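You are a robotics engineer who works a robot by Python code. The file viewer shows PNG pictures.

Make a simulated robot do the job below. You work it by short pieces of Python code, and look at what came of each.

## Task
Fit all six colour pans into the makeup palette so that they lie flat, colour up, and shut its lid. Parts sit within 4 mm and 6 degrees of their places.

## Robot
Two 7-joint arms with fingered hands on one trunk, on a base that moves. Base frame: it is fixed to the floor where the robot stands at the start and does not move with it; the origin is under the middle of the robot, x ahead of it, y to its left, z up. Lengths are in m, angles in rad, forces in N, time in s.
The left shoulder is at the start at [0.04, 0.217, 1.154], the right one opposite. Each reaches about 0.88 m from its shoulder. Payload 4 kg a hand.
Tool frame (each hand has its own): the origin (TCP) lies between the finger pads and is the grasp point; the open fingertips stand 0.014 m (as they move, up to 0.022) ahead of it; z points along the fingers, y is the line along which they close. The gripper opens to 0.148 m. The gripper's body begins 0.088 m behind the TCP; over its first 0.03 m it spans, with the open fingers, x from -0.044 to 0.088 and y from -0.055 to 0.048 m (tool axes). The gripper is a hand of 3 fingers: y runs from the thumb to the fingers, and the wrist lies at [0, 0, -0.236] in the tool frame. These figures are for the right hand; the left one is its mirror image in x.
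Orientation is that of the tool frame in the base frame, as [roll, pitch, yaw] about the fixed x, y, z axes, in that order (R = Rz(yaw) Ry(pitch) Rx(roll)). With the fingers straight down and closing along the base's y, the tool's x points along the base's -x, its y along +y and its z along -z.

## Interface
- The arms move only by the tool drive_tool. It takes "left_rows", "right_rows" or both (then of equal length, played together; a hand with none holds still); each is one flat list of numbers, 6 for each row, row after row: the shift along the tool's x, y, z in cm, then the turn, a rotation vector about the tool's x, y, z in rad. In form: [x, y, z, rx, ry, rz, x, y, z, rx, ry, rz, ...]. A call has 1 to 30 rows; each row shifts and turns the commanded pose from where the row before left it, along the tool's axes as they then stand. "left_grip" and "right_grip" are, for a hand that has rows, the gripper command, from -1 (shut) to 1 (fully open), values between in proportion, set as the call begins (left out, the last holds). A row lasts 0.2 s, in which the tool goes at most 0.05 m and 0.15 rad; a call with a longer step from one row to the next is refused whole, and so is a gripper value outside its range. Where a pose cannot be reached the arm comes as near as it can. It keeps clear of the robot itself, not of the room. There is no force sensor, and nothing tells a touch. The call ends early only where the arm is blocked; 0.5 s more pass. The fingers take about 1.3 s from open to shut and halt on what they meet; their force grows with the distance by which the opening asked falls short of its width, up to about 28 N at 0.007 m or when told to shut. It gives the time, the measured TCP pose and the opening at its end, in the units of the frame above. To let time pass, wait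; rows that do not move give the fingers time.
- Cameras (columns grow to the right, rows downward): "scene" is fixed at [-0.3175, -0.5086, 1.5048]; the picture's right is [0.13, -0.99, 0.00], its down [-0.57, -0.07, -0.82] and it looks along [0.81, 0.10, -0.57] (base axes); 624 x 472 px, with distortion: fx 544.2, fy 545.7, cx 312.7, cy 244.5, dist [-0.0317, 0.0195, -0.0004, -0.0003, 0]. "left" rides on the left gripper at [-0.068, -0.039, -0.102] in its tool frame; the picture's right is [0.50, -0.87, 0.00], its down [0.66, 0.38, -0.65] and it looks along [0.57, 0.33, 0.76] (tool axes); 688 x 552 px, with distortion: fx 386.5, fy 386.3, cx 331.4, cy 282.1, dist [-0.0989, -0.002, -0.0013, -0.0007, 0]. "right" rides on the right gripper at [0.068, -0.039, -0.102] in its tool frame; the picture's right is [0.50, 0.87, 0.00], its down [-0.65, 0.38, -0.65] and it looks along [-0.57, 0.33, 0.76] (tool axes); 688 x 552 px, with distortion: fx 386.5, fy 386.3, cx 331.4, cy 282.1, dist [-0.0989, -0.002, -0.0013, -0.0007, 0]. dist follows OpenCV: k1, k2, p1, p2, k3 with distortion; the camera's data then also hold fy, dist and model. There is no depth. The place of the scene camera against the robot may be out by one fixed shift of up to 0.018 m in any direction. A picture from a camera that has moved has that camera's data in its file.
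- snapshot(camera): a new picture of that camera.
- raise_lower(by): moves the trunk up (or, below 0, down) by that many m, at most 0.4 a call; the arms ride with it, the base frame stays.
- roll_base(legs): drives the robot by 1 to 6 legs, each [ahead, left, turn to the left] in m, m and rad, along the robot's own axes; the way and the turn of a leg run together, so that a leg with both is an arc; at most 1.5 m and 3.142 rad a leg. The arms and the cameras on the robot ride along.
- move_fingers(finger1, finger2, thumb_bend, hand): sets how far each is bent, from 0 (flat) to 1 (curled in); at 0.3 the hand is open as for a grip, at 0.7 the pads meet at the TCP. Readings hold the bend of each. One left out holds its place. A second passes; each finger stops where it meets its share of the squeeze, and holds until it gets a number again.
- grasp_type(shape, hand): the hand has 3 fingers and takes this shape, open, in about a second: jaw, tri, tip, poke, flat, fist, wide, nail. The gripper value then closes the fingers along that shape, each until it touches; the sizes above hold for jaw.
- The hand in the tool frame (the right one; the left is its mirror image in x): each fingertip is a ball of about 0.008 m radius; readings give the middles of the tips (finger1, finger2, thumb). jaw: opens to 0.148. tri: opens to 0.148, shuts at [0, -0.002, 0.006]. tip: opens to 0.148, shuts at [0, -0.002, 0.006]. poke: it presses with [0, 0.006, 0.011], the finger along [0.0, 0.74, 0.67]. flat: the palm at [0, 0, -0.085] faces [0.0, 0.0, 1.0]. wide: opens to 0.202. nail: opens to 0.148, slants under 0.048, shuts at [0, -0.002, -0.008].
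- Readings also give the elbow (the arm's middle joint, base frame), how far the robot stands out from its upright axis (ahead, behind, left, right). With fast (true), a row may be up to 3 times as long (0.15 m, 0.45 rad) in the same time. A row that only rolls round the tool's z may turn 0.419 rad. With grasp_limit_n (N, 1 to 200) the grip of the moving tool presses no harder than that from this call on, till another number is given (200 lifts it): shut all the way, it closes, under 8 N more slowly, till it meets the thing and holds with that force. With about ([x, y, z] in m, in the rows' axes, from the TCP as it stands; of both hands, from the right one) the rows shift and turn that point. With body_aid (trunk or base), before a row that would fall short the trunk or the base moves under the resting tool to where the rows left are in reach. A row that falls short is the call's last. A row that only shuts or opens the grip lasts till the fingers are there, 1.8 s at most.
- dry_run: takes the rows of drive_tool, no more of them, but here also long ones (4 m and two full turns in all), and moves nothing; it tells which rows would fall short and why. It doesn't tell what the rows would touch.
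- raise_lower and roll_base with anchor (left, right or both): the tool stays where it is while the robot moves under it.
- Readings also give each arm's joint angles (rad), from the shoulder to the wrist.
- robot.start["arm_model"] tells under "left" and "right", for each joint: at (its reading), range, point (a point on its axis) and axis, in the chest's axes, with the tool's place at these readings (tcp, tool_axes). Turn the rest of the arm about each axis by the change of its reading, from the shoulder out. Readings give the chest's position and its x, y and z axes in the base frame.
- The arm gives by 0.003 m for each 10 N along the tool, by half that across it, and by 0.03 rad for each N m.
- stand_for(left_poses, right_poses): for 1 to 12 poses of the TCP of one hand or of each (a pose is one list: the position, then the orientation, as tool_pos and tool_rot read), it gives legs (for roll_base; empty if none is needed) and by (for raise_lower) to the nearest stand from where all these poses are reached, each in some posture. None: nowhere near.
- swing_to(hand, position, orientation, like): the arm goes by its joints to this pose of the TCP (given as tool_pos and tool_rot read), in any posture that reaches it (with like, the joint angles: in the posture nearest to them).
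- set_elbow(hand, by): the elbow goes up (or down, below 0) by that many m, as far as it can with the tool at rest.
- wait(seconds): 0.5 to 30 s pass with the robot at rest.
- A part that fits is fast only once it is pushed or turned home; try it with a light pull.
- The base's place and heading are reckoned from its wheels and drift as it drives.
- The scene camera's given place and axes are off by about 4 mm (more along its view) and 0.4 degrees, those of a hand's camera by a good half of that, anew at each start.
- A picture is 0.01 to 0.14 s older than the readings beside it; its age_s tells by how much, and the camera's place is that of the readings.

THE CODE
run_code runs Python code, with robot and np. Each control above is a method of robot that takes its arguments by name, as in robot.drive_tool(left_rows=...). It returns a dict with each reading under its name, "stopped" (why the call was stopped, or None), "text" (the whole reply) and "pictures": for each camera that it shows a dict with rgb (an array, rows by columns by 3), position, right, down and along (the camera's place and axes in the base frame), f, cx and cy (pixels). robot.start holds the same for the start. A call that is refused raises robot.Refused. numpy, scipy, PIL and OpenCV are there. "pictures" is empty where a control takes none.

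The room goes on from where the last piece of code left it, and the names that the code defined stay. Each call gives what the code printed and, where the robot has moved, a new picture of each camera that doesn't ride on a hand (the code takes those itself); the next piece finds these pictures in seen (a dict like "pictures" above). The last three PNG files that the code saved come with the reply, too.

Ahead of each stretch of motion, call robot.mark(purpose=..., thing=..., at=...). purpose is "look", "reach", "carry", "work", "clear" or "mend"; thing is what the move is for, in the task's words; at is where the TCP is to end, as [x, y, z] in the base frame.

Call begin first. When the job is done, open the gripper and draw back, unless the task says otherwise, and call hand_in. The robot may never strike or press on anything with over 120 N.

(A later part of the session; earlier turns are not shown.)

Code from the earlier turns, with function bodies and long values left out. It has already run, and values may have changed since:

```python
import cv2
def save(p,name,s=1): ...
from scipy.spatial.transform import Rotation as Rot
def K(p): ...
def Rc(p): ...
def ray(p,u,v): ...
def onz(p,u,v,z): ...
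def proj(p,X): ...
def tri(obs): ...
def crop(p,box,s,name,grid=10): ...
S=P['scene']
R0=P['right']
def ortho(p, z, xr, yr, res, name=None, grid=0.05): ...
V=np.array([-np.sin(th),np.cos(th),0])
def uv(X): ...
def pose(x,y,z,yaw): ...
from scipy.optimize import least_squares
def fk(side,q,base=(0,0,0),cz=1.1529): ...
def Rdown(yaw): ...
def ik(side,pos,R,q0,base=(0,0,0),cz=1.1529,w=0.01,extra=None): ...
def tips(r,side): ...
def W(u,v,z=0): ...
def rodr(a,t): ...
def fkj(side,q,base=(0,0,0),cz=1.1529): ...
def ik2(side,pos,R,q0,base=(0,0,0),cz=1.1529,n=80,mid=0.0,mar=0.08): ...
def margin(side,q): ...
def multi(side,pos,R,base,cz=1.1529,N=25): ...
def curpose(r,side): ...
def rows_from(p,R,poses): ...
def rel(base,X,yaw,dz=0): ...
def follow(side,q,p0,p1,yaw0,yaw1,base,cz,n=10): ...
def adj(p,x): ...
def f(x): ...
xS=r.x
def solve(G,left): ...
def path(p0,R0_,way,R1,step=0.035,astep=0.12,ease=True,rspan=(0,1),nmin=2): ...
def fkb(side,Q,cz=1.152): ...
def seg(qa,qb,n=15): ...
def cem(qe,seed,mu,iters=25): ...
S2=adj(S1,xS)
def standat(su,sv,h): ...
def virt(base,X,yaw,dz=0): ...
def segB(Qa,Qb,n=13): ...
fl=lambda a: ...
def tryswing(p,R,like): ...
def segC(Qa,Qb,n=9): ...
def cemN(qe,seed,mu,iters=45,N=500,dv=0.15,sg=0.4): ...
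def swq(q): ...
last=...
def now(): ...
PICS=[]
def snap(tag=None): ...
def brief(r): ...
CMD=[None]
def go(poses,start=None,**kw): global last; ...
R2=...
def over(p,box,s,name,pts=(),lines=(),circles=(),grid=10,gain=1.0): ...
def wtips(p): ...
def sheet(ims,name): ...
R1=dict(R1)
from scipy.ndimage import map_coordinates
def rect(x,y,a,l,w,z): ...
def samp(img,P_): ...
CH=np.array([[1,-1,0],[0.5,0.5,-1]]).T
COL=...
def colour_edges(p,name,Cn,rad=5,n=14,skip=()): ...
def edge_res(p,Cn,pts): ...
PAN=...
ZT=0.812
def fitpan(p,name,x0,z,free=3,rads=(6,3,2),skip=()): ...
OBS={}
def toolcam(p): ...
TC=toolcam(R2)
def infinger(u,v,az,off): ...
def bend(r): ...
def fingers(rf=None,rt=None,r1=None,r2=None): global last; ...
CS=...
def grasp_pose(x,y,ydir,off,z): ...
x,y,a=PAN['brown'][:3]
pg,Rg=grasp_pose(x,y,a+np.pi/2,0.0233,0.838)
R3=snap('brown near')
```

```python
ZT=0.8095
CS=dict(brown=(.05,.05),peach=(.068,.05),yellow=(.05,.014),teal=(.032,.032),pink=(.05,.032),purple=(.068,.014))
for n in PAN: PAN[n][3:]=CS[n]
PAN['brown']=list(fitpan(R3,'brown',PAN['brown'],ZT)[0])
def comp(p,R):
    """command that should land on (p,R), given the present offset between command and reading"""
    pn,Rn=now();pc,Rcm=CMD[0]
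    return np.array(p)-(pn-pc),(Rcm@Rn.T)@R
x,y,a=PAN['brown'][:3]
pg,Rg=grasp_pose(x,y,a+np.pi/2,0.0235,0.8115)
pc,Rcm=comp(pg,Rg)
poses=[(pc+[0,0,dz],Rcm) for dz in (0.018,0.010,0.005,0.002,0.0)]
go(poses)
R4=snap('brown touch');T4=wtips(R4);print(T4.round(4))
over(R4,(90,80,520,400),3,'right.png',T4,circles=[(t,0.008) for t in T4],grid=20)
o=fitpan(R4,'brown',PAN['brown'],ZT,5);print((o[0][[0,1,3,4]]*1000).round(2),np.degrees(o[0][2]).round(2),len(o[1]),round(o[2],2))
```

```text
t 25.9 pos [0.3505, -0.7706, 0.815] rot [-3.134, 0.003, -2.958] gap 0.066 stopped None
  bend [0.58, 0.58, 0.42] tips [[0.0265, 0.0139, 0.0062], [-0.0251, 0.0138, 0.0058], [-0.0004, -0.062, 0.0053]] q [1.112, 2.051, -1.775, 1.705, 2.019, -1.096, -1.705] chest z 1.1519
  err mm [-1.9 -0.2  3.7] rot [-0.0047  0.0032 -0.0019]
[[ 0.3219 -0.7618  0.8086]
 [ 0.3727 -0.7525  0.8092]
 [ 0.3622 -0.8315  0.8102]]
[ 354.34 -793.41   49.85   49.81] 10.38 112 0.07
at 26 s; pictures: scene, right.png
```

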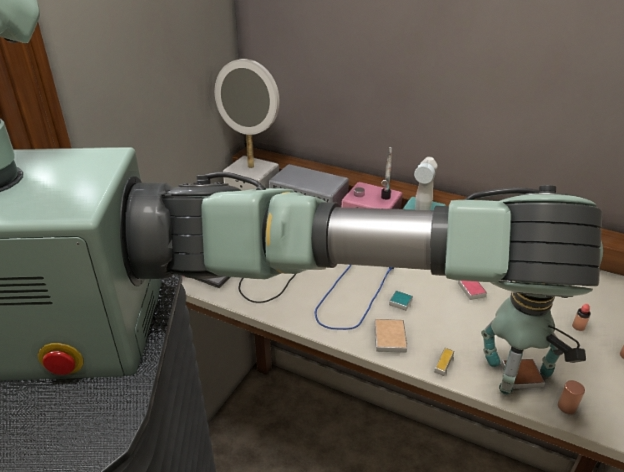

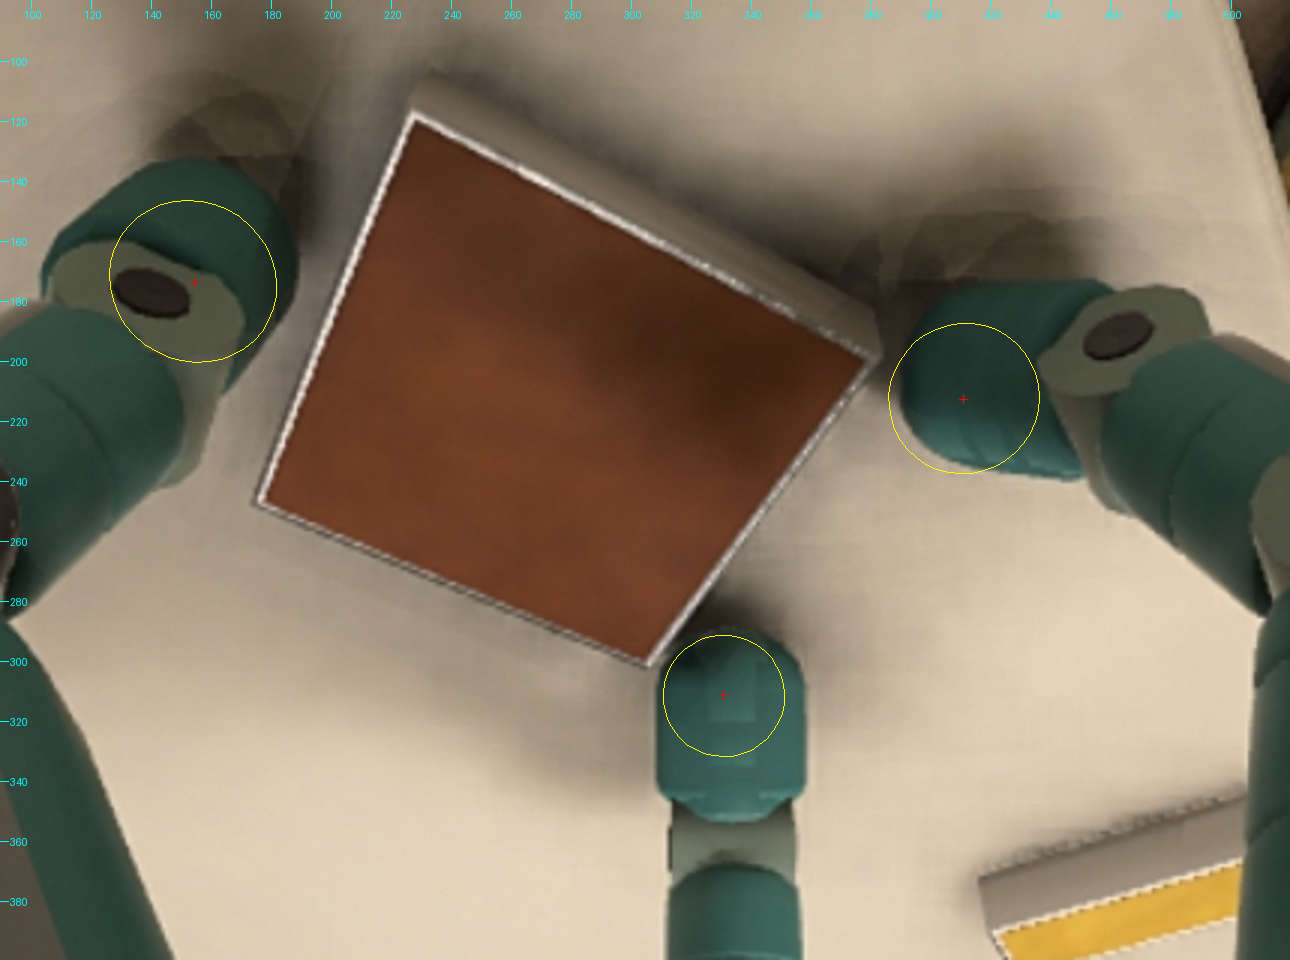

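```python
PAN['brown']=list(fitpan(R4,'brown',PAN['brown'],ZT)[0])
x,y,a=PAN['brown'][:3]
t,R=now();print('pan in tool',((np.array([x,y,ZT])-t)@R*1000).round(1))
pg,Rg=grasp_pose(x,y,a+np.pi/2,0.0238,0.819)
pc=pg+[0.001,0.0002,0]
robot.mark(purpose='reach',thing='brown colour pan',at=fl(pg))
go([(pc,Rg),(pc,Rg)])
p=snap('brown pre');o=fitpan(p,'brown',PAN['brown'],ZT,5);print((o[0][[0,1,3,4]]*1000).round(2),np.degrees(o[0][2]).round(2))
t,R=now();print('pan in tool',((np.r_[o[0][:2],ZT]-t)@R*1000).round(1))
fingers(rf=0.017,rt=0.053)
R5=snap('brown closed');T5=wtips(R5);print(T5.round(4))
over(R5,(90,80,520,400),3,'right.png',T5,circles=[(t,0.008) for t in T5],grid=20)
o=fitpan(R5,'brown',PAN['brown'],ZT,5);print((o[0][[0,1,3,4]]*1000).round(2),np.degrees(o[0][2]).round(2),len(o[1]),round(o[2],2))
print(last['text'])
```

```text
pan in tool [  0.4 -23.1   5.7]
t 27.1 pos [0.349, -0.7705, 0.8188] rot [-3.137, -0.001, -2.958] gap 0.0663 stopped None
  bend [0.58, 0.58, 0.42] tips [[0.0271, 0.0151, 0.0059], [-0.0263, 0.016, 0.0059], [-0.0004, -0.062, 0.0053]] q [1.103, 2.063, -1.758, 1.716, 2.026, -1.108, -1.702] chest z 1.1523
  err mm [-2.1 -0.7 -0.2] rot [-0.0047  0.0001  0.0018]
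[ 354.59 -794.1    49.55   49.49] 10.5
pan in tool [ -1.2 -24.2   9.4]
t 28.5 pos [0.349, -0.7706, 0.819] rot [-3.137, -0.001, -2.958] gap 0.0542 stopped None
  bend [0.62, 0.62, 0.45] tips [[0.0185, 0.0112, 0.0069], [-0.0188, 0.0117, 0.007], [0.0005, -0.0545, 0.0062]] q [1.101, 2.063, -1.758, 1.716, 2.028, -1.11, -1.702] chest z 1.1523
[[ 0.3288 -0.763   0.8121]
 [ 0.3653 -0.7557  0.8119]
 [ 0.3585 -0.8243  0.8131]]
[ 353.75 -791.55   49.53   49.45] 11.3 112 0.15
clock: 28.5
left_tool_pos: [0.3386, 0.2494, 0.69]
left_tool_rot: [3.138, -0.002, -2.269]
left_finger_gap: 0.1479
left_shape: jaw
left_bend: [0.3, 0.3, 0.3]
left_fingertips: [[-0.0717, 0.041, 0.0062], [0.0713, 0.0413, 0.0061], [-0.0001, -0.0819, 0.0059]]
left_joint angles: [0.995, 1.229, -1.822, 2.251, -2.649, 1.326, -0.024]
left_elbow: [0.1957, 0.4501, 1.0647]
right_tool_pos: [0.349, -0.7706, 0.819]
right_tool_rot: [-3.137, -0.001, -2.958]
right_finger_gap: 0.0542
right_shape: fingers
right_bend: [0.62, 0.62, 0.45]
right_fingertips: [[0.0185, 0.0112, 0.0069], [-0.0188, 0.0117, 0.007], [0.0005, -0.0545, 0.0062]]
right_joint angles: [1.101, 2.063, -1.758, 1.716, 2.028, -1.11, -1.702]
right_elbow: [0.1325, -0.6837, 1.2147]
trunk travel left (down, up): [-0.325, 0.181]
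robot x, y, heading: [0.1308, -0.1214, 0.171]
stands out: [0.376, 0.276, 0.62, 0.756]
chest position: [0.1329, -0.1238, 1.1523]
chest axes: [[0.9856, 0.1691, -0.0015], [-0.1691, 0.9856, 0.0008], [0.0017, -0.0005, 1.0]]
at 28 s; pictures: scene, right.png
```

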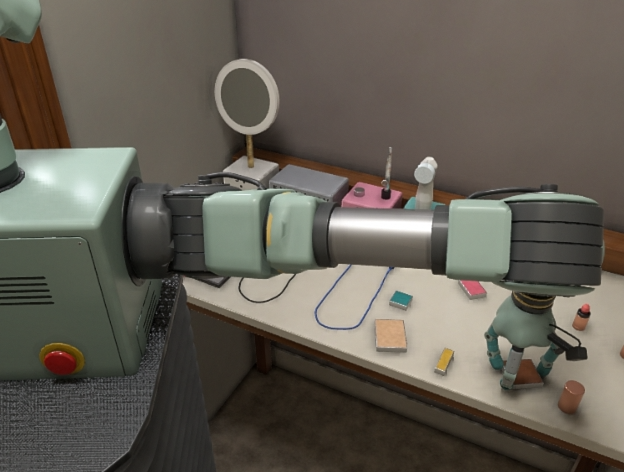

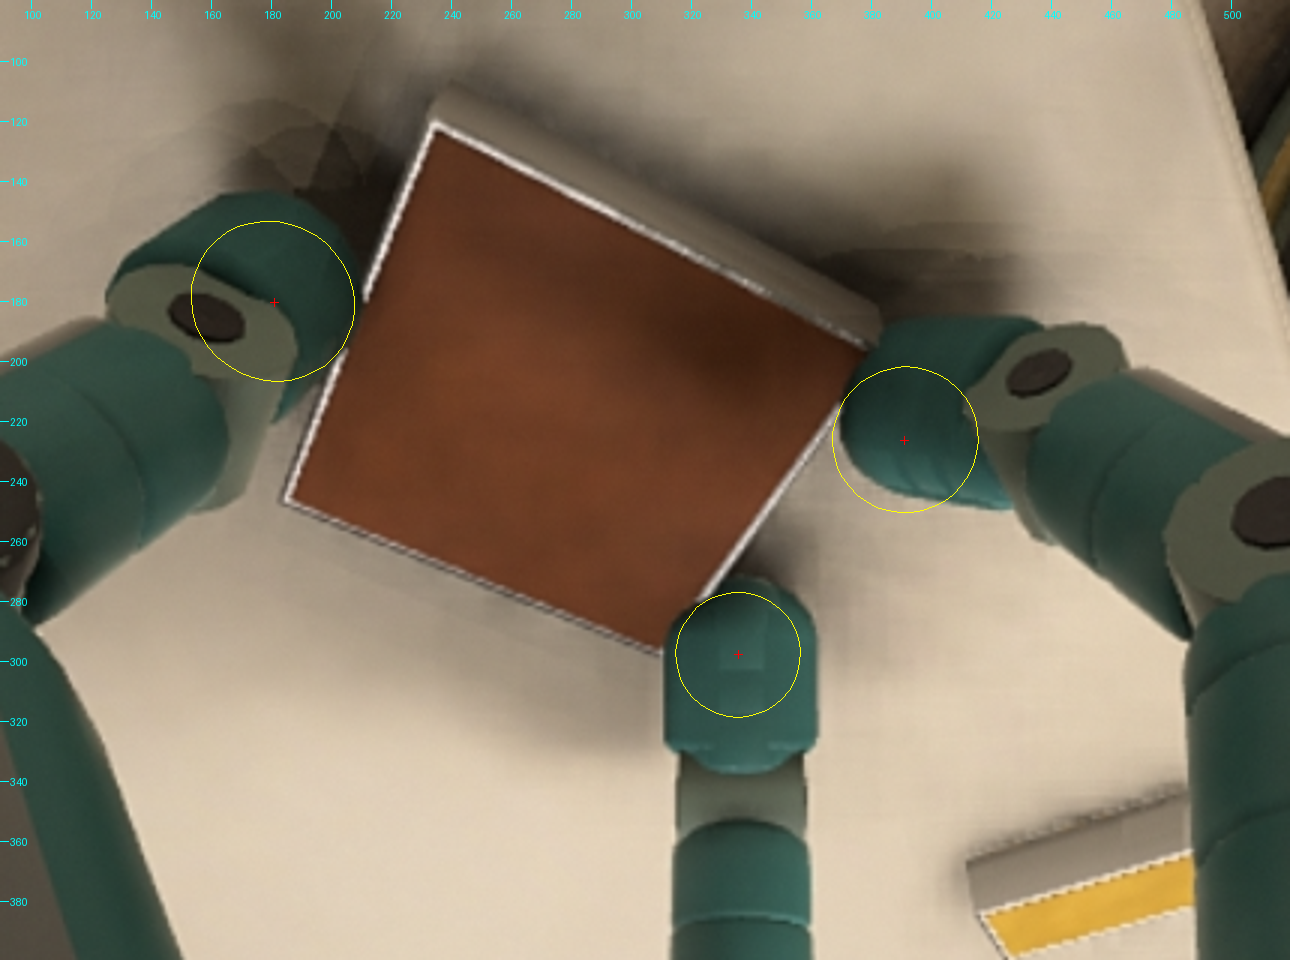

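```python
def inhand(p,name,x0,z0,rads=(6,3,2)):
    """full pose of a held pan's colour field in the camera's nominal tool frame (z up = -tool z)"""
    q=nomcam(p);v=np.array([x0[0],x0[1],z0,0,0,x0[2]]) if len(x0)==3 else np.array(x0)
    cor=lambda v:rect(0,0,0,*CS[name],0)@Rot.from_euler('xyz',v[3:]).as_matrix().T+v[:3]
    for rad in rads:
        pts=colour_edges(q,name,cor(v),rad)
        r=least_squares(lambda v:np.r_[edge_res(q,cor(v),pts),v[3:5]*5],v,loss='soft_l1',f_scale=0.15,x_scale=[1e-3]*3+[.02]*3);v=r.x
    print(name,'in hand',(v[:3]*1000).round(2),np.degrees(v[3:]).round(2),len(pts),np.median(np.abs(r.fun)).round(2))
    return v
# hand frame H: origin TCP, axes = base axes when the tool has yaw pi (x=-tool x, y=tool y, z=-tool z)
FL=np.diag([-1.,1,-1])
cams=[toolcam(p) for p in PICS if 'tool' in p]
CP=np.mean([c['position'] for c in cams],0);CR=Rot.from_matrix([Rc(c) for c in cams]).mean().as_matrix()
print(CP,np.std([c['position'] for c in cams],0),CR)
def nomcam(p):
    q=dict(p);q['position']=FL@CP;q['right'],q['down'],q['along']=(FL@CR).T;return q
vB=inhand(R5,'brown',[0,-0.022,0],-0.0095)
robot.mark(purpose='carry',thing='brown colour pan',at=fl(W(0.648,0.078,0.821)))
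pc,Rcm=CMD[0]
go([(pc+[0,0,dz],Rcm) for dz in (0.004,0.012,0.022,0.030)])
R6=snap('brown lifted');vB=inhand(R6,'brown',vB,None);save(R6,'right.png',1.5)
```

```text
[ 0.06877286 -0.04046736 -0.10181633] [0.00024091 0.00017177 0.00028329] [[ 0.50061471 -0.65472897 -0.56631695]
 [ 0.86566934  0.37955718  0.32642449]
 [ 0.00123009 -0.65365612  0.7567907 ]]
brown in hand [  1.48 -21.08 -10.66] [-0.16 -0.07  0.68] 111 0.11
t 30.0 pos [0.3483, -0.7709, 0.8494] rot [-3.137, -0.001, -2.958] gap 0.0527 stopped None
  bend [0.63, 0.63, 0.45] tips [[0.0172, 0.0096, 0.0066], [-0.0175, 0.0103, 0.007], [0.0005, -0.0545, 0.0062]] q [1.065, 2.105, -1.662, 1.738, 2.082, -1.187, -1.689] chest z 1.1523
  err mm [-2.8 -1.1  0.4] rot [-0.0047  0.0001  0.0018]
brown in hand [  1.75 -21.7  -10.92] [ 0.74 -0.56  0.34] 111 0.1
at 30 s; pictures: scene, right.png
```

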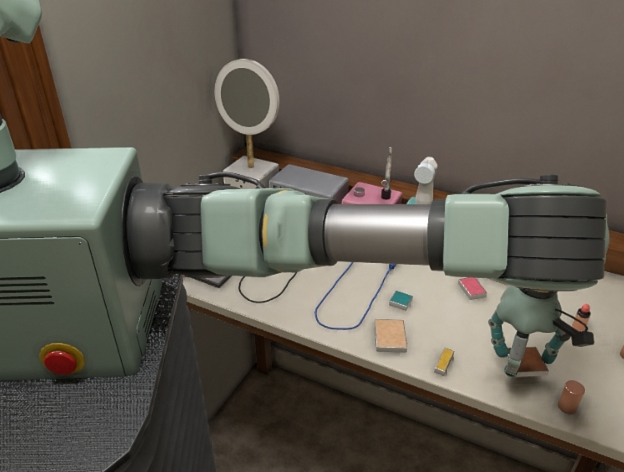

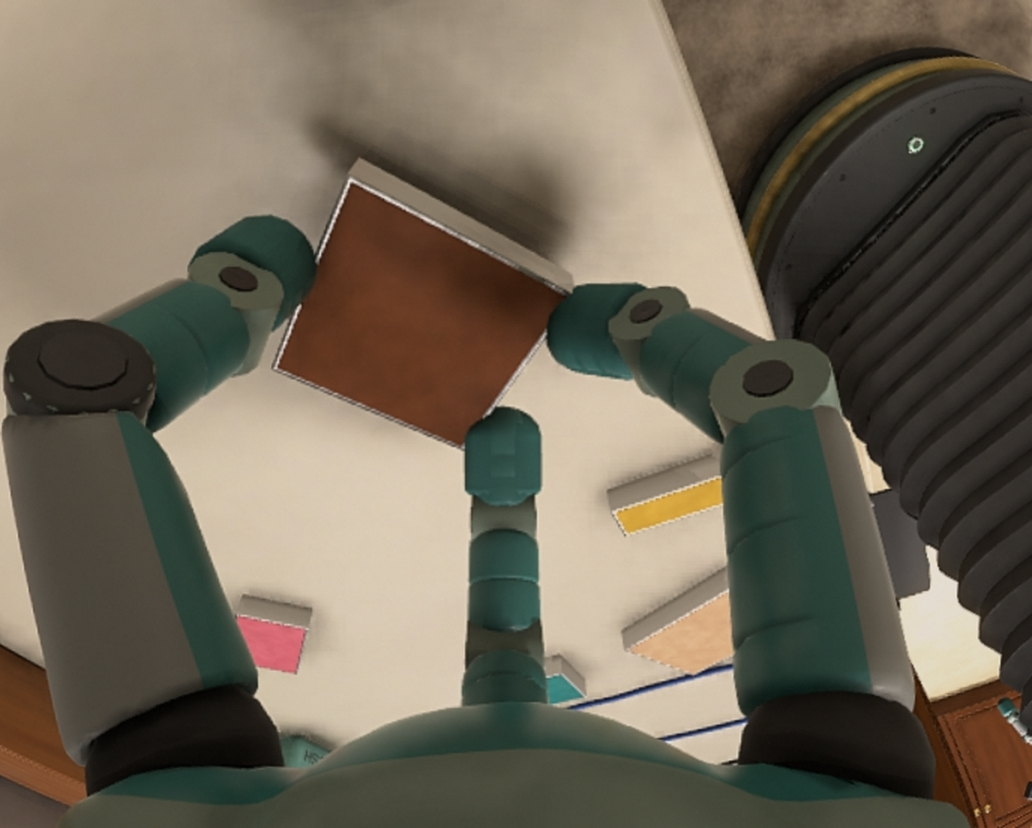

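```python
last=robot.wait(seconds=1.5);brief(last)
R7=snap('brown wait');vB=inhand(R7,'brown',vB,None)
sheet([over(p,(160,90,440,330),2,None,grid=20) for p in (R5,R6,R7)],'a.png')
for p in (R5,R6,R7):
    q=nomcam(p)
    for z in [-0.0095]:
        o=fitpan(q,'brown',[0.0015,-0.0215,0,.05,.05],z,5);print((o[0][[0,1,3,4]]*1000).round(2),np.degrees(o[0][2]).round(2),round(o[2],2))
```

```text
t 31.5 pos [0.3485, -0.7708, 0.8493] rot [-3.137, -0.001, -2.958] gap 0.0527 stopped None
  bend [0.63, 0.63, 0.45] tips [[0.0172, 0.0096, 0.0066], [-0.0175, 0.0103, 0.007], [0.0005, -0.0545, 0.0062]] q [1.065, 2.105, -1.662, 1.738, 2.082, -1.187, -1.689] chest z 1.1523
brown in hand [  1.77 -21.7  -10.96] [ 0.76 -0.6   0.34] 111 0.09
[  0.76 -21.3   49.52  49.46] 0.74 0.12
[  0.91 -21.88  49.67  49.44] 0.19 0.19
[  0.91 -21.88  49.67  49.44] 0.18 0.19
at 32 s; pictures: scene, a.png
```

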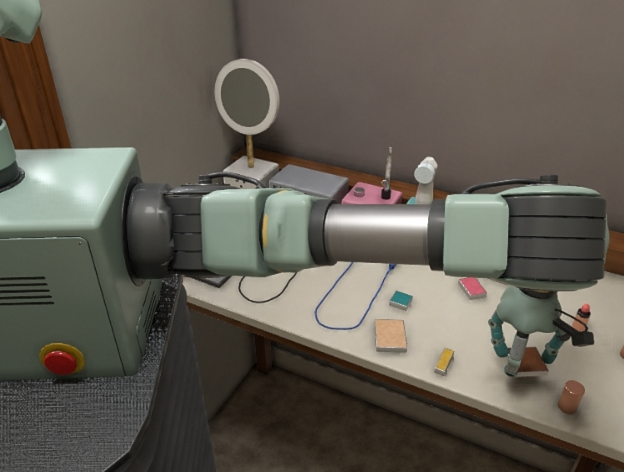

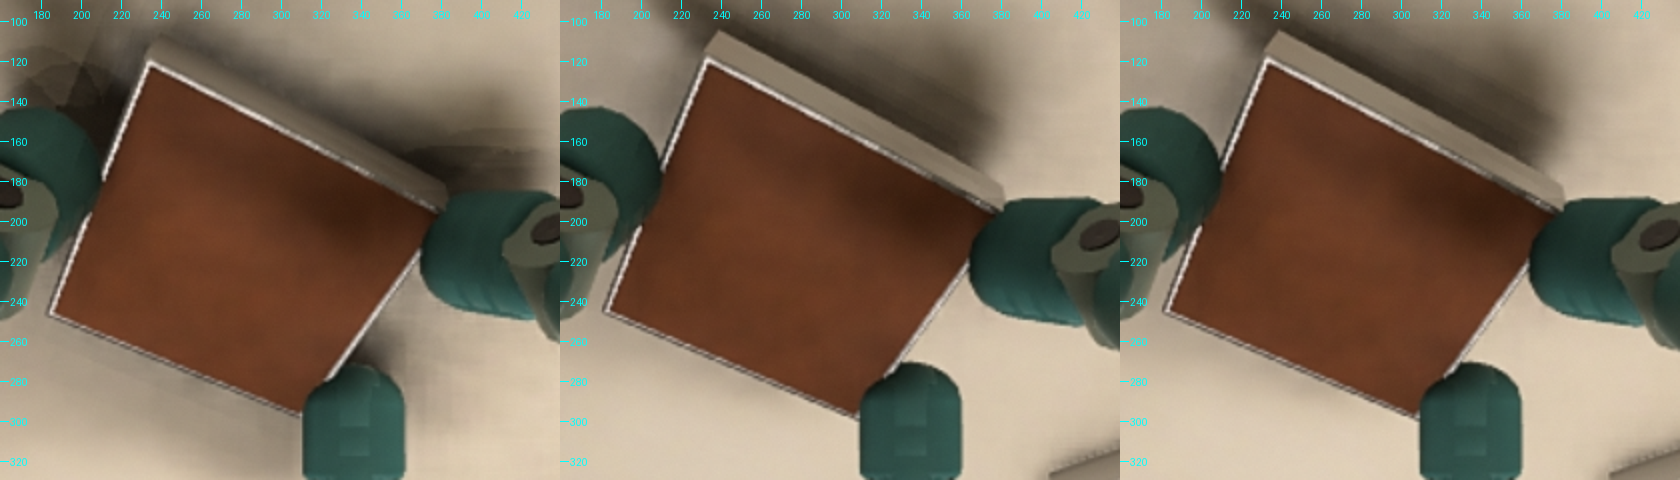

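```python
print('table left edge',uv(onz(R1,473,410,0.80)),uv(onz(R1,360,445,0.80)))
pc,Rcm=CMD[0]
thp=np.radians(-19.8)
poses=path(pc,Rcm,[pc+[0.01,0.03,0.06],W(0.585,-0.05,0.91),W(0.587,0.02,0.90)],Rdown(np.pi+thp),step=0.038)
d=robot.dry_run(right_rows=rows_from(pc,Rcm,poses))['text'];print(len(poses),d)
if 'every row' in d:
    go(poses)
    R8=snap('pal hover');vB=inhand(R8,'brown',vB,None);save(R8,'right.png',2);print(last['right_elbow'])
```

```text
table left edge [0.517 0.182 0.8  ] [0.78  0.191 0.8  ]
20 every row is in reach
right fingertips at the last pose, as now bent (base frame): [[0.544, -0.163, 0.89], [0.577, -0.175, 0.89], [0.538, -0.23, 0.892]]
t 36.8 pos [0.5554, -0.1785, 0.8974] rot [-3.138, -0.002, 2.805] gap 0.0498 stopped None
  bend [0.65, 0.65, 0.45] tips [[0.015, 0.0092, 0.0061], [-0.015, 0.0091, 0.0056], [0.0004, -0.0539, 0.0061]] q [1.243, 0.572, -1.213, 2.108, 2.3, -2.363, 1.285] chest z 1.1536
  err mm [-4.3 -0.4 -2.6] rot [-0.0027  0.0031  0.009 ]
Traceback (most recent call last):
  File "code37", line 9, in <module>
    R8=snap('pal hover');vB=inhand(R8,'brown',vB,None);save(R8,'right.png',2);print(last['right_elbow'])
                            ~~~~~~^^^^^^^^^^^^^^^^^^^^
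  File "code35", line 8, in inhand
    r=least_squares(lambda v:np.r_[edge_res(q,cor(v),pts),v[3:5]*5],v,loss='soft_l1',f_scale=0.15,x_scale=[1e-3]*3+[.02]*3);v=r.x
  File "code35", line 8, in <lambda>
    r=least_squares(lambda v:np.r_[edge_res(q,cor(v),pts),v[3:5]*5],v,loss='soft_l1',f_scale=0.15,x_scale=[1e-3]*3+[.02]*3);v=r.x
                                   ~~~~~~~~^^^^^^^^^^^^^^
  File "code30", line 31, in edge_res
    uvs=np.array([u for k,u in pts])[:,None];nrm=cv2.undistortPointsIter(uvs,K(p),np.array(p['dist'],float),None,None,(3,30,1e-9))[:,0]
                                                 ~~~~~~~~~~~~~~~~~~~~~~~^^^^^^^^^^^^^^^^^^^^^^^^^^^^^^^^^^^^^^^^^^^^^^^^^^^^^^^^^^
cv2.error: OpenCV(4.12.0) /io/opencv/modules/core/src/matrix_expressions.cpp:24: error: (-5:Bad argument) Matrix operand is an empty matrix. in function 'checkOperandsExist'
at 37 s; pictures: scene
```

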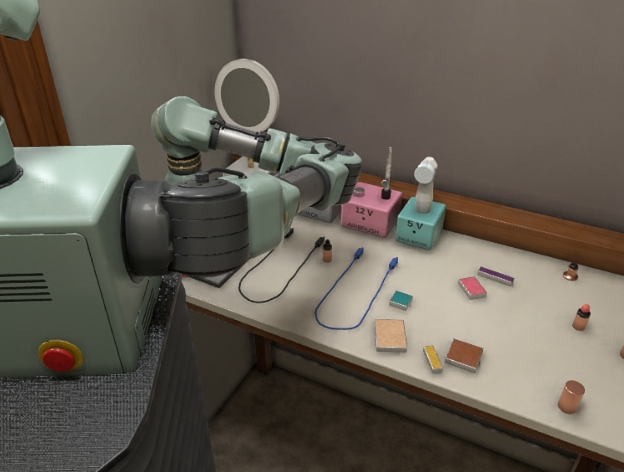

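```python
R8=PICS[-1];save(R8,'right.png',2);S3=adj(seen['scene'],xS)
crop(S3,(365,300,510,395),7,'a.png')
print(last['right_elbow'])
```

```text
[0.539, -0.4497, 1.0617]
at 37 s; pictures: right.png, a.png
```

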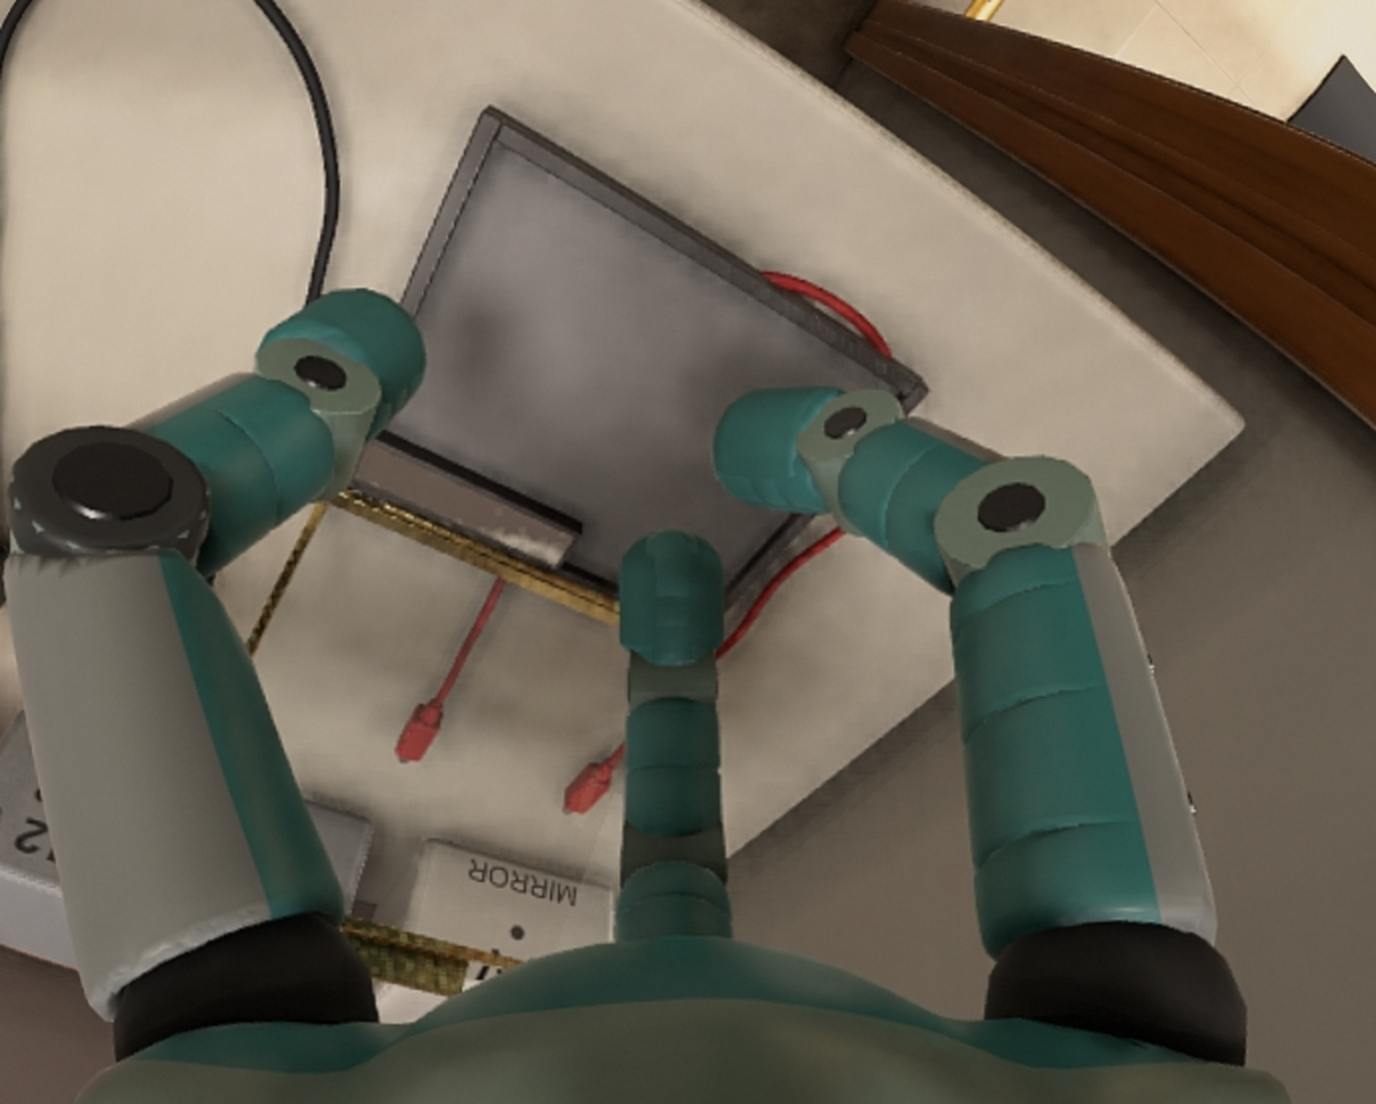

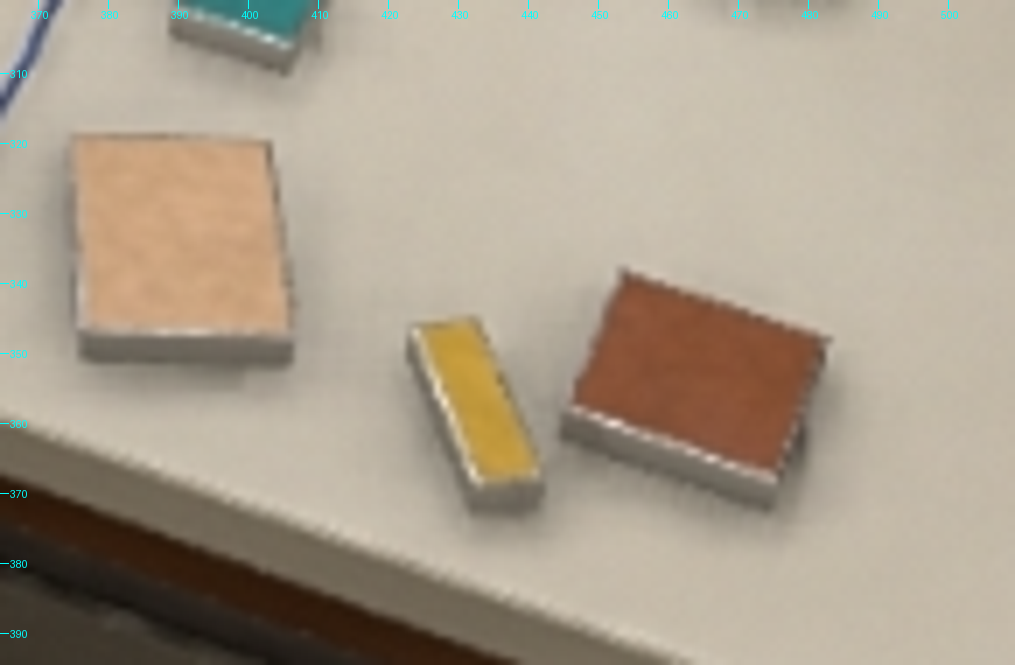

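```python
over(R8,(195,40,335,170),8,'a.png',gain=1.6)
over(R8,(155,195,325,325),7,'b.png',gain=1.8)
over(R8,(345,120,480,335),6,'c.png',gain=1.8)
```

```text
at 37 s; pictures: a.png, b.png, c.png
```

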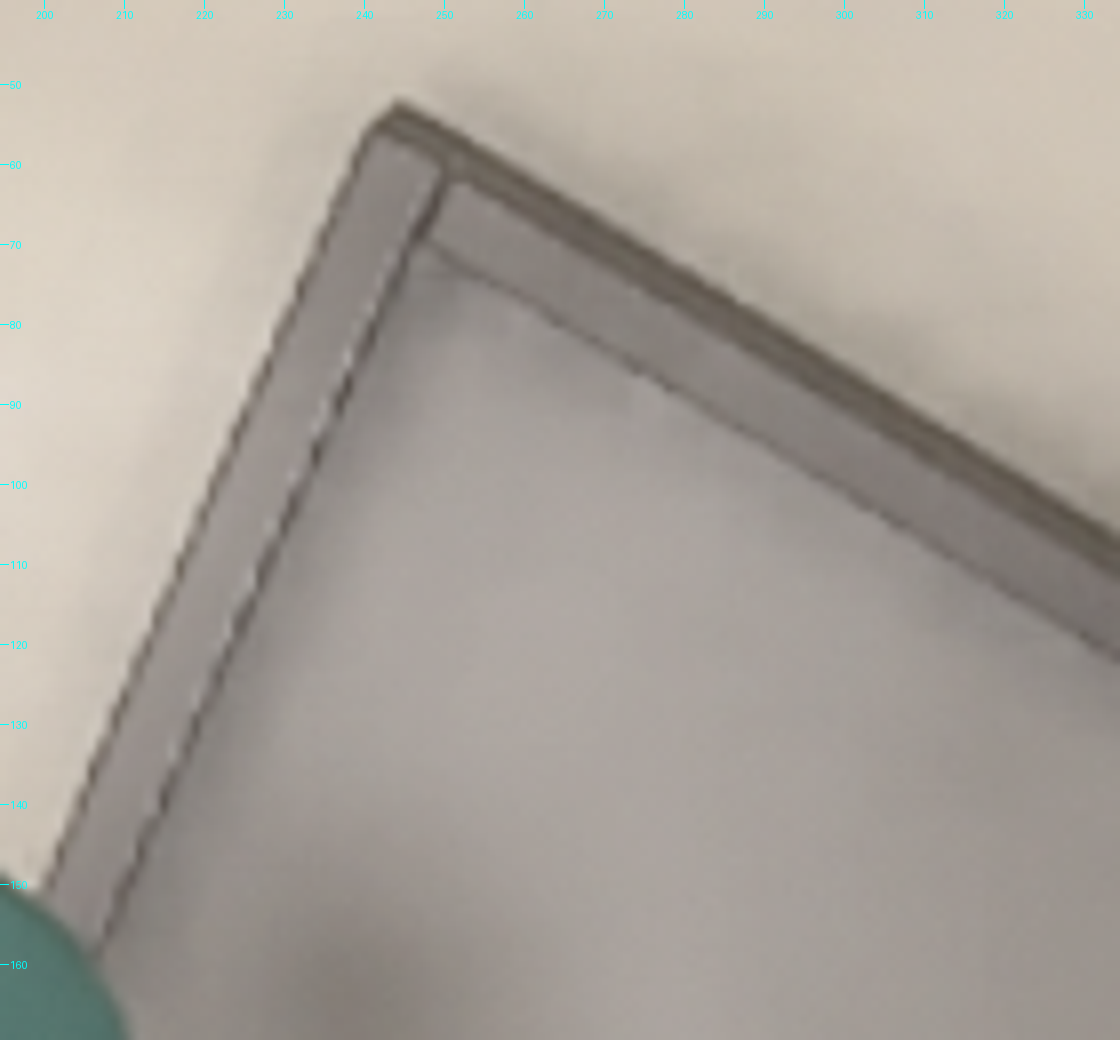

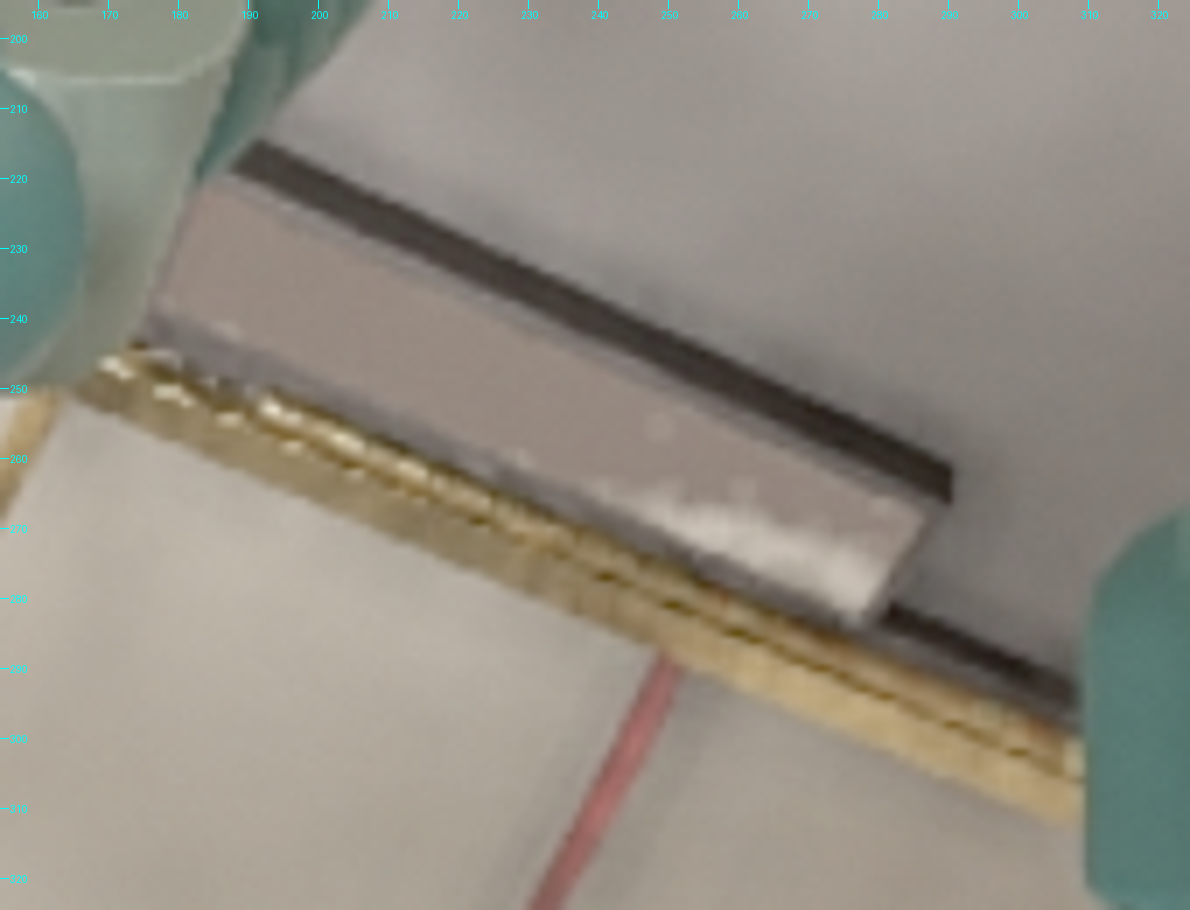

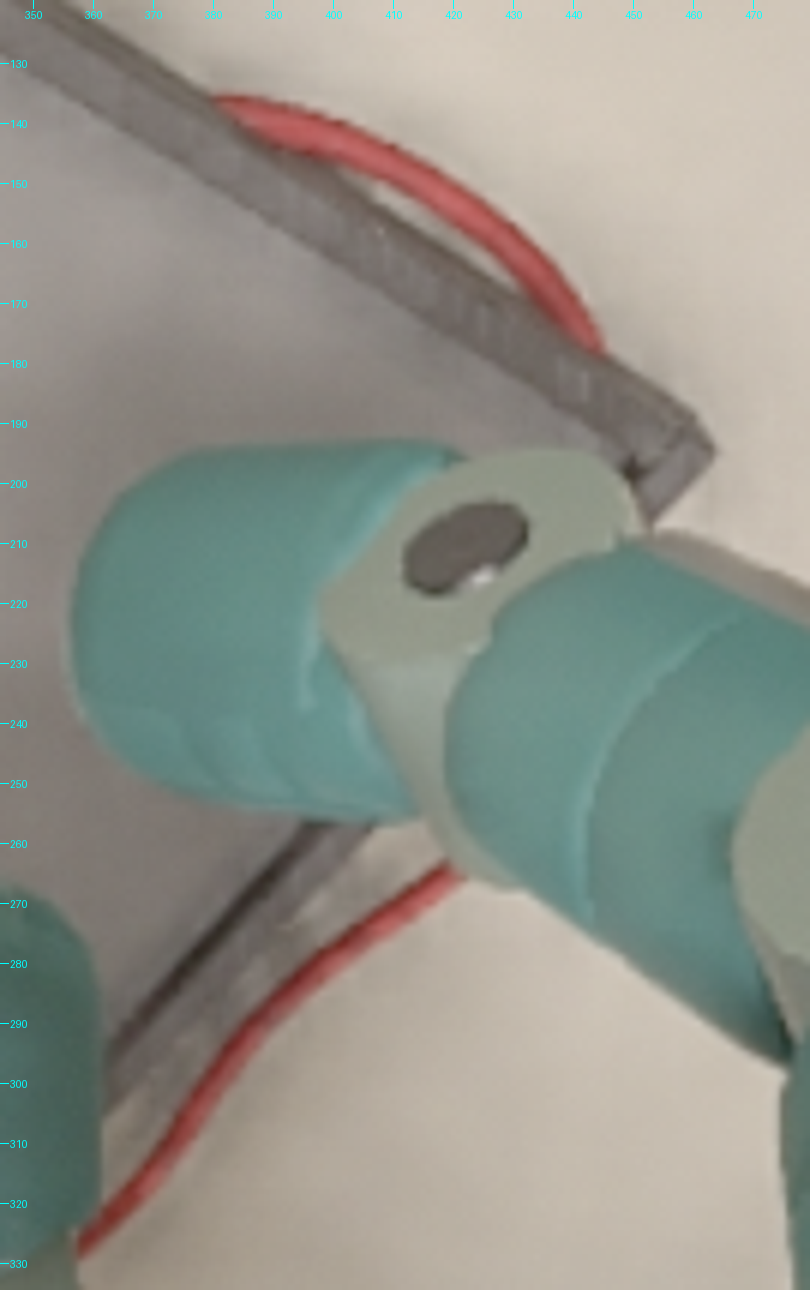

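```python
def palframe(x):
    a=x[2];return np.array([x[0],x[1],0]),np.array([np.cos(a),np.sin(a),0]),np.array([-np.sin(a),np.cos(a),0])
def PL(x,d,l,z):
    o,e1,e2=palframe(x);return o+d*e1+l*e2+[0,0,z]
def linedist(p,A,B,uvp):
    o=p['position'];N=np.cross(A-o,B-o);Nc=N@Rc(p);N=N/np.linalg.norm(Nc[:2]);d=ray(p,*uvp);return (d/(d@Rc(p)[:,2]))@N*p['f']
ZTAB=0.7995
def f(x):
    Wd,Dp,t,zr,zf,zb,bw,bd=x[3:];w=Wd/2;d=Dp/2;e=[]
    Q=lambda a,b,z:PL(x,a,b,z)
    for X,o in [(Q(-d-t,-w-t,zr),(240.3,55.3)),(Q(-d-t,-w-t,ZTAB),(244.3,51.8)),(Q(-d,-w,zr),(246.5,69)),(Q(-d-t,w+t,zr),(464,194.5)),(Q(-d,w,zr),(450,198)),(Q(d-bd,-w+bw,zb),(290.3,266.7)),(Q(d-bd,-w+bw,zf),(290.5,261.3))]:
        e+=list(proj(R8,X)[0]-o)
    H=lambda a,z:(Q(a,-w,z),Q(a,w,z));Vv=lambda b,z:(Q(-d,b,z),Q(d,b,z))
    for Ln,os_ in [(Vv(-w,zr),[(206.5,158.5)]),(Vv(-w-t,zr),[(200,151)]),(H(-d,zr),[(334.5,122)]),(H(-d-t,zr),[(334.5,111.5)]),(H(-d-t,ZTAB),[(334.5,106.7)]),
      (H(d-bd,zb),[(187.5,218.7)]),(H(d-bd,zf),[(191.3,214.5)]),(H(d,zf),[(281.5,280.5),(308,291.5)]),(H(d,zr),[(280.5,283.5),(308,295.5)]),
      (Vv(w,zf),[(395.5,256.5),(362,294)]),(Vv(w,zr),[(398.5,257),(361.5,298)]),(Vv(w+t,zr),[(406.5,257),(361.5,305.5)])]:
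        e+=[linedist(R8,*Ln,o) for o in os_]
    return np.array(e)
c=W(0.621,0.021)
r=least_squares(f,[c[0],c[1],thp,.126,.108,.004,.805,.802,.807,.072,.018],x_scale=1e-3);XP=r.x
print(XP[:2].round(4),np.degrees(XP[2]).round(2),(XP[3:]*1000).round(2));print(r.fun.round(1))
for n in ['brown','yellow']:
    c=onz(S3,*dict(brown=(464,353),yellow=(432.5,356.5))[n],0.812)
    o=fitpan(S3,n,[c[0],c[1],dict(brown=-0.35,yellow=0.3)[n],*CS[n]],0.812,3,rads=(3,2,1.5));print(n,o[0],np.degrees(o[0][2]),len(o[1]),o[2]);PAN[n]=list(o[0]+[0.0008,-0.003,0,0,0])
ortho(S3,0.812,(0.3,0.48),(-0.78,-0.52),0.0003,'a.png',0.02)
```

```text
[ 0.5943 -0.1876] -20.95 [123.5  105.79   4.57 807.61 804.56 809.91  69.67  17.23]
[ 0.7 -0.5  0.1 -0.1 -0.5  0.6 -0.6  0.5  1.8 -0.8 -0.2 -0.2  0.3 -0.   0.1 -0.3 -0.7 -0.1 -0.1 -0.1 -0.   0.1 -0.6  0.3  0.1 -0.2 -0.4 -0.4 -0.4  0.1  0.3]
brown [ 0.38327812 -0.69767951 -0.34970669  0.05        0.05      ] -20.03671725077201 31 0.20538930210270642
yellow [ 0.36738233 -0.64347055  0.26138599  0.05        0.014     ] 14.976314246112121 20 0.02902491380176885
at 37 s; pictures: a.png
```

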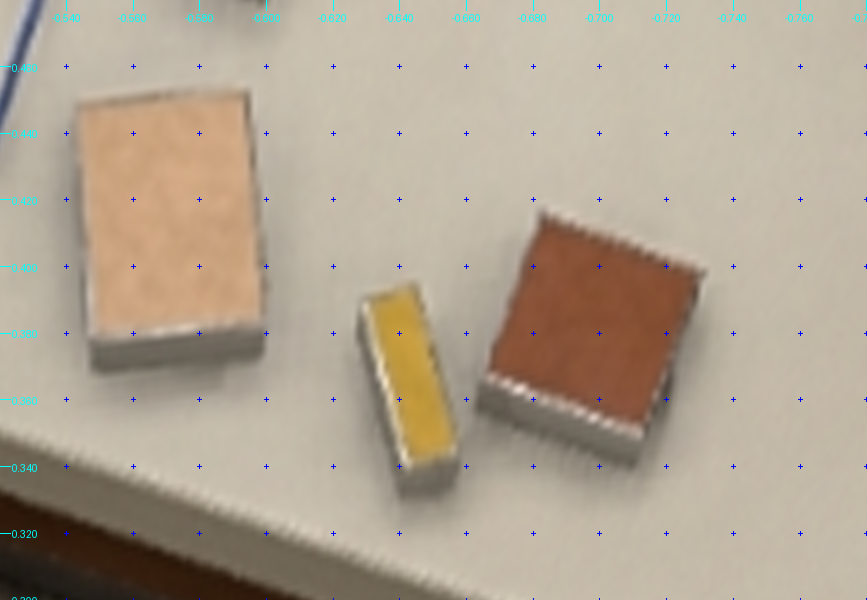

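```python
def fitpanz(p,name,x0,z0,rads=(10,5,2.5),skip=()):
    v=np.r_[x0[:3],z0]
    for rad in rads:
        pts=colour_edges(p,name,rect(*v[:3],*CS[name],v[3]),rad,skip=skip)
        r=least_squares(lambda v:np.r_[edge_res(p,rect(*v[:3],*CS[name],v[3]),pts),(v[3]-z0)*50],v,loss='soft_l1',f_scale=0.2,x_scale=[1e-3,1e-3,.02,1e-3]);v=r.x
    print(name,'xy',(v[:2]*1000).round(1),'yaw',np.degrees(v[2]).round(2),'top',(v[3]*1000).round(1),[sum(k==j for k,_ in pts) for j in range(4)],np.median(np.abs(r.fun)).round(2))
    return v
def nom(p):
    """the picture with its camera placed by the tool reading and the mean mount"""
    q=dict(p);t,R=p['tool'];q['position']=t+R@CP;q['right'],q['down'],q['along']=(R@CR).T;return q
def closed(Cn): return np.r_[Cn,Cn[:1]]
x,y,a=PAN['brown'][:3]
pg,Rg=grasp_pose(x,y,a,0.0235,0.845)
robot.mark(purpose='mend',thing='brown colour pan',at=fl([pg[0],pg[1],0.816]))
fingers(rf=0.029,rt=0.063)
pc,Rcm=CMD[0]
poses=path(pc,Rcm,[pg+[0.02,0.05,0.05],pg],Rg,step=0.042,rspan=(0.1,0.95))
d=robot.dry_run(right_rows=rows_from(pc,Rcm,poses))['text'];print(len(poses),d)
if 'every row' in d:
    go(poses,grasp_limit_n=10)
    p=snap('brown2 near');v=fitpanz(nom(p),'brown',PAN['brown'],ZT,rads=(16,8,3,2));v2=fitpanz(p,'brown',v,ZT)
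    over(nom(p),(60,20,560,440),2,'right.png',wtips(p),lines=[closed(rect(*v[:3],*CS['brown'],v[3]))],grid=20)
```

```text
t 38.2 pos [0.5555, -0.1788, 0.8971] rot [-3.138, -0.002, 2.803] gap 0.0659 stopped None
  bend [0.61, 0.61, 0.41] tips [[0.0206, 0.0135, 0.0062], [-0.022, 0.0118, 0.0056], [-0.0005, -0.0649, 0.0059]] q [1.241, 0.572, -1.213, 2.108, 2.299, -2.363, 1.285] chest z 1.1536
18 every row is in reach
right fingertips at the last pose, as now bent (base frame): [[0.424, -0.695, 0.838], [0.408, -0.735, 0.838], [0.343, -0.688, 0.838]]
t 43.1 pos [0.404, -0.7109, 0.8451] rot [-3.138, 0.007, 1.226] gap 0.0696 stopped None
  bend [0.58, 0.58, 0.41] tips [[0.0253, 0.015, 0.0059], [-0.0265, 0.0153, 0.0056], [-0.0005, -0.0649, 0.0059]] q [0.906, 2.0, -1.497, 1.883, 1.988, -1.152, 0.691] chest z 1.1534
  err mm [-2.2 -2.2  0.1] rot [-0.0054  0.0058  0.0049]
brown xy [ 386.1 -701.3] yaw -19.89 top 810.0 [28, 28, 28, 28] 0.04
brown xy [ 385.9 -701.9] yaw -19.91 top 808.9 [28, 28, 28, 28] 0.04
at 43 s; pictures: scene, right.png
```

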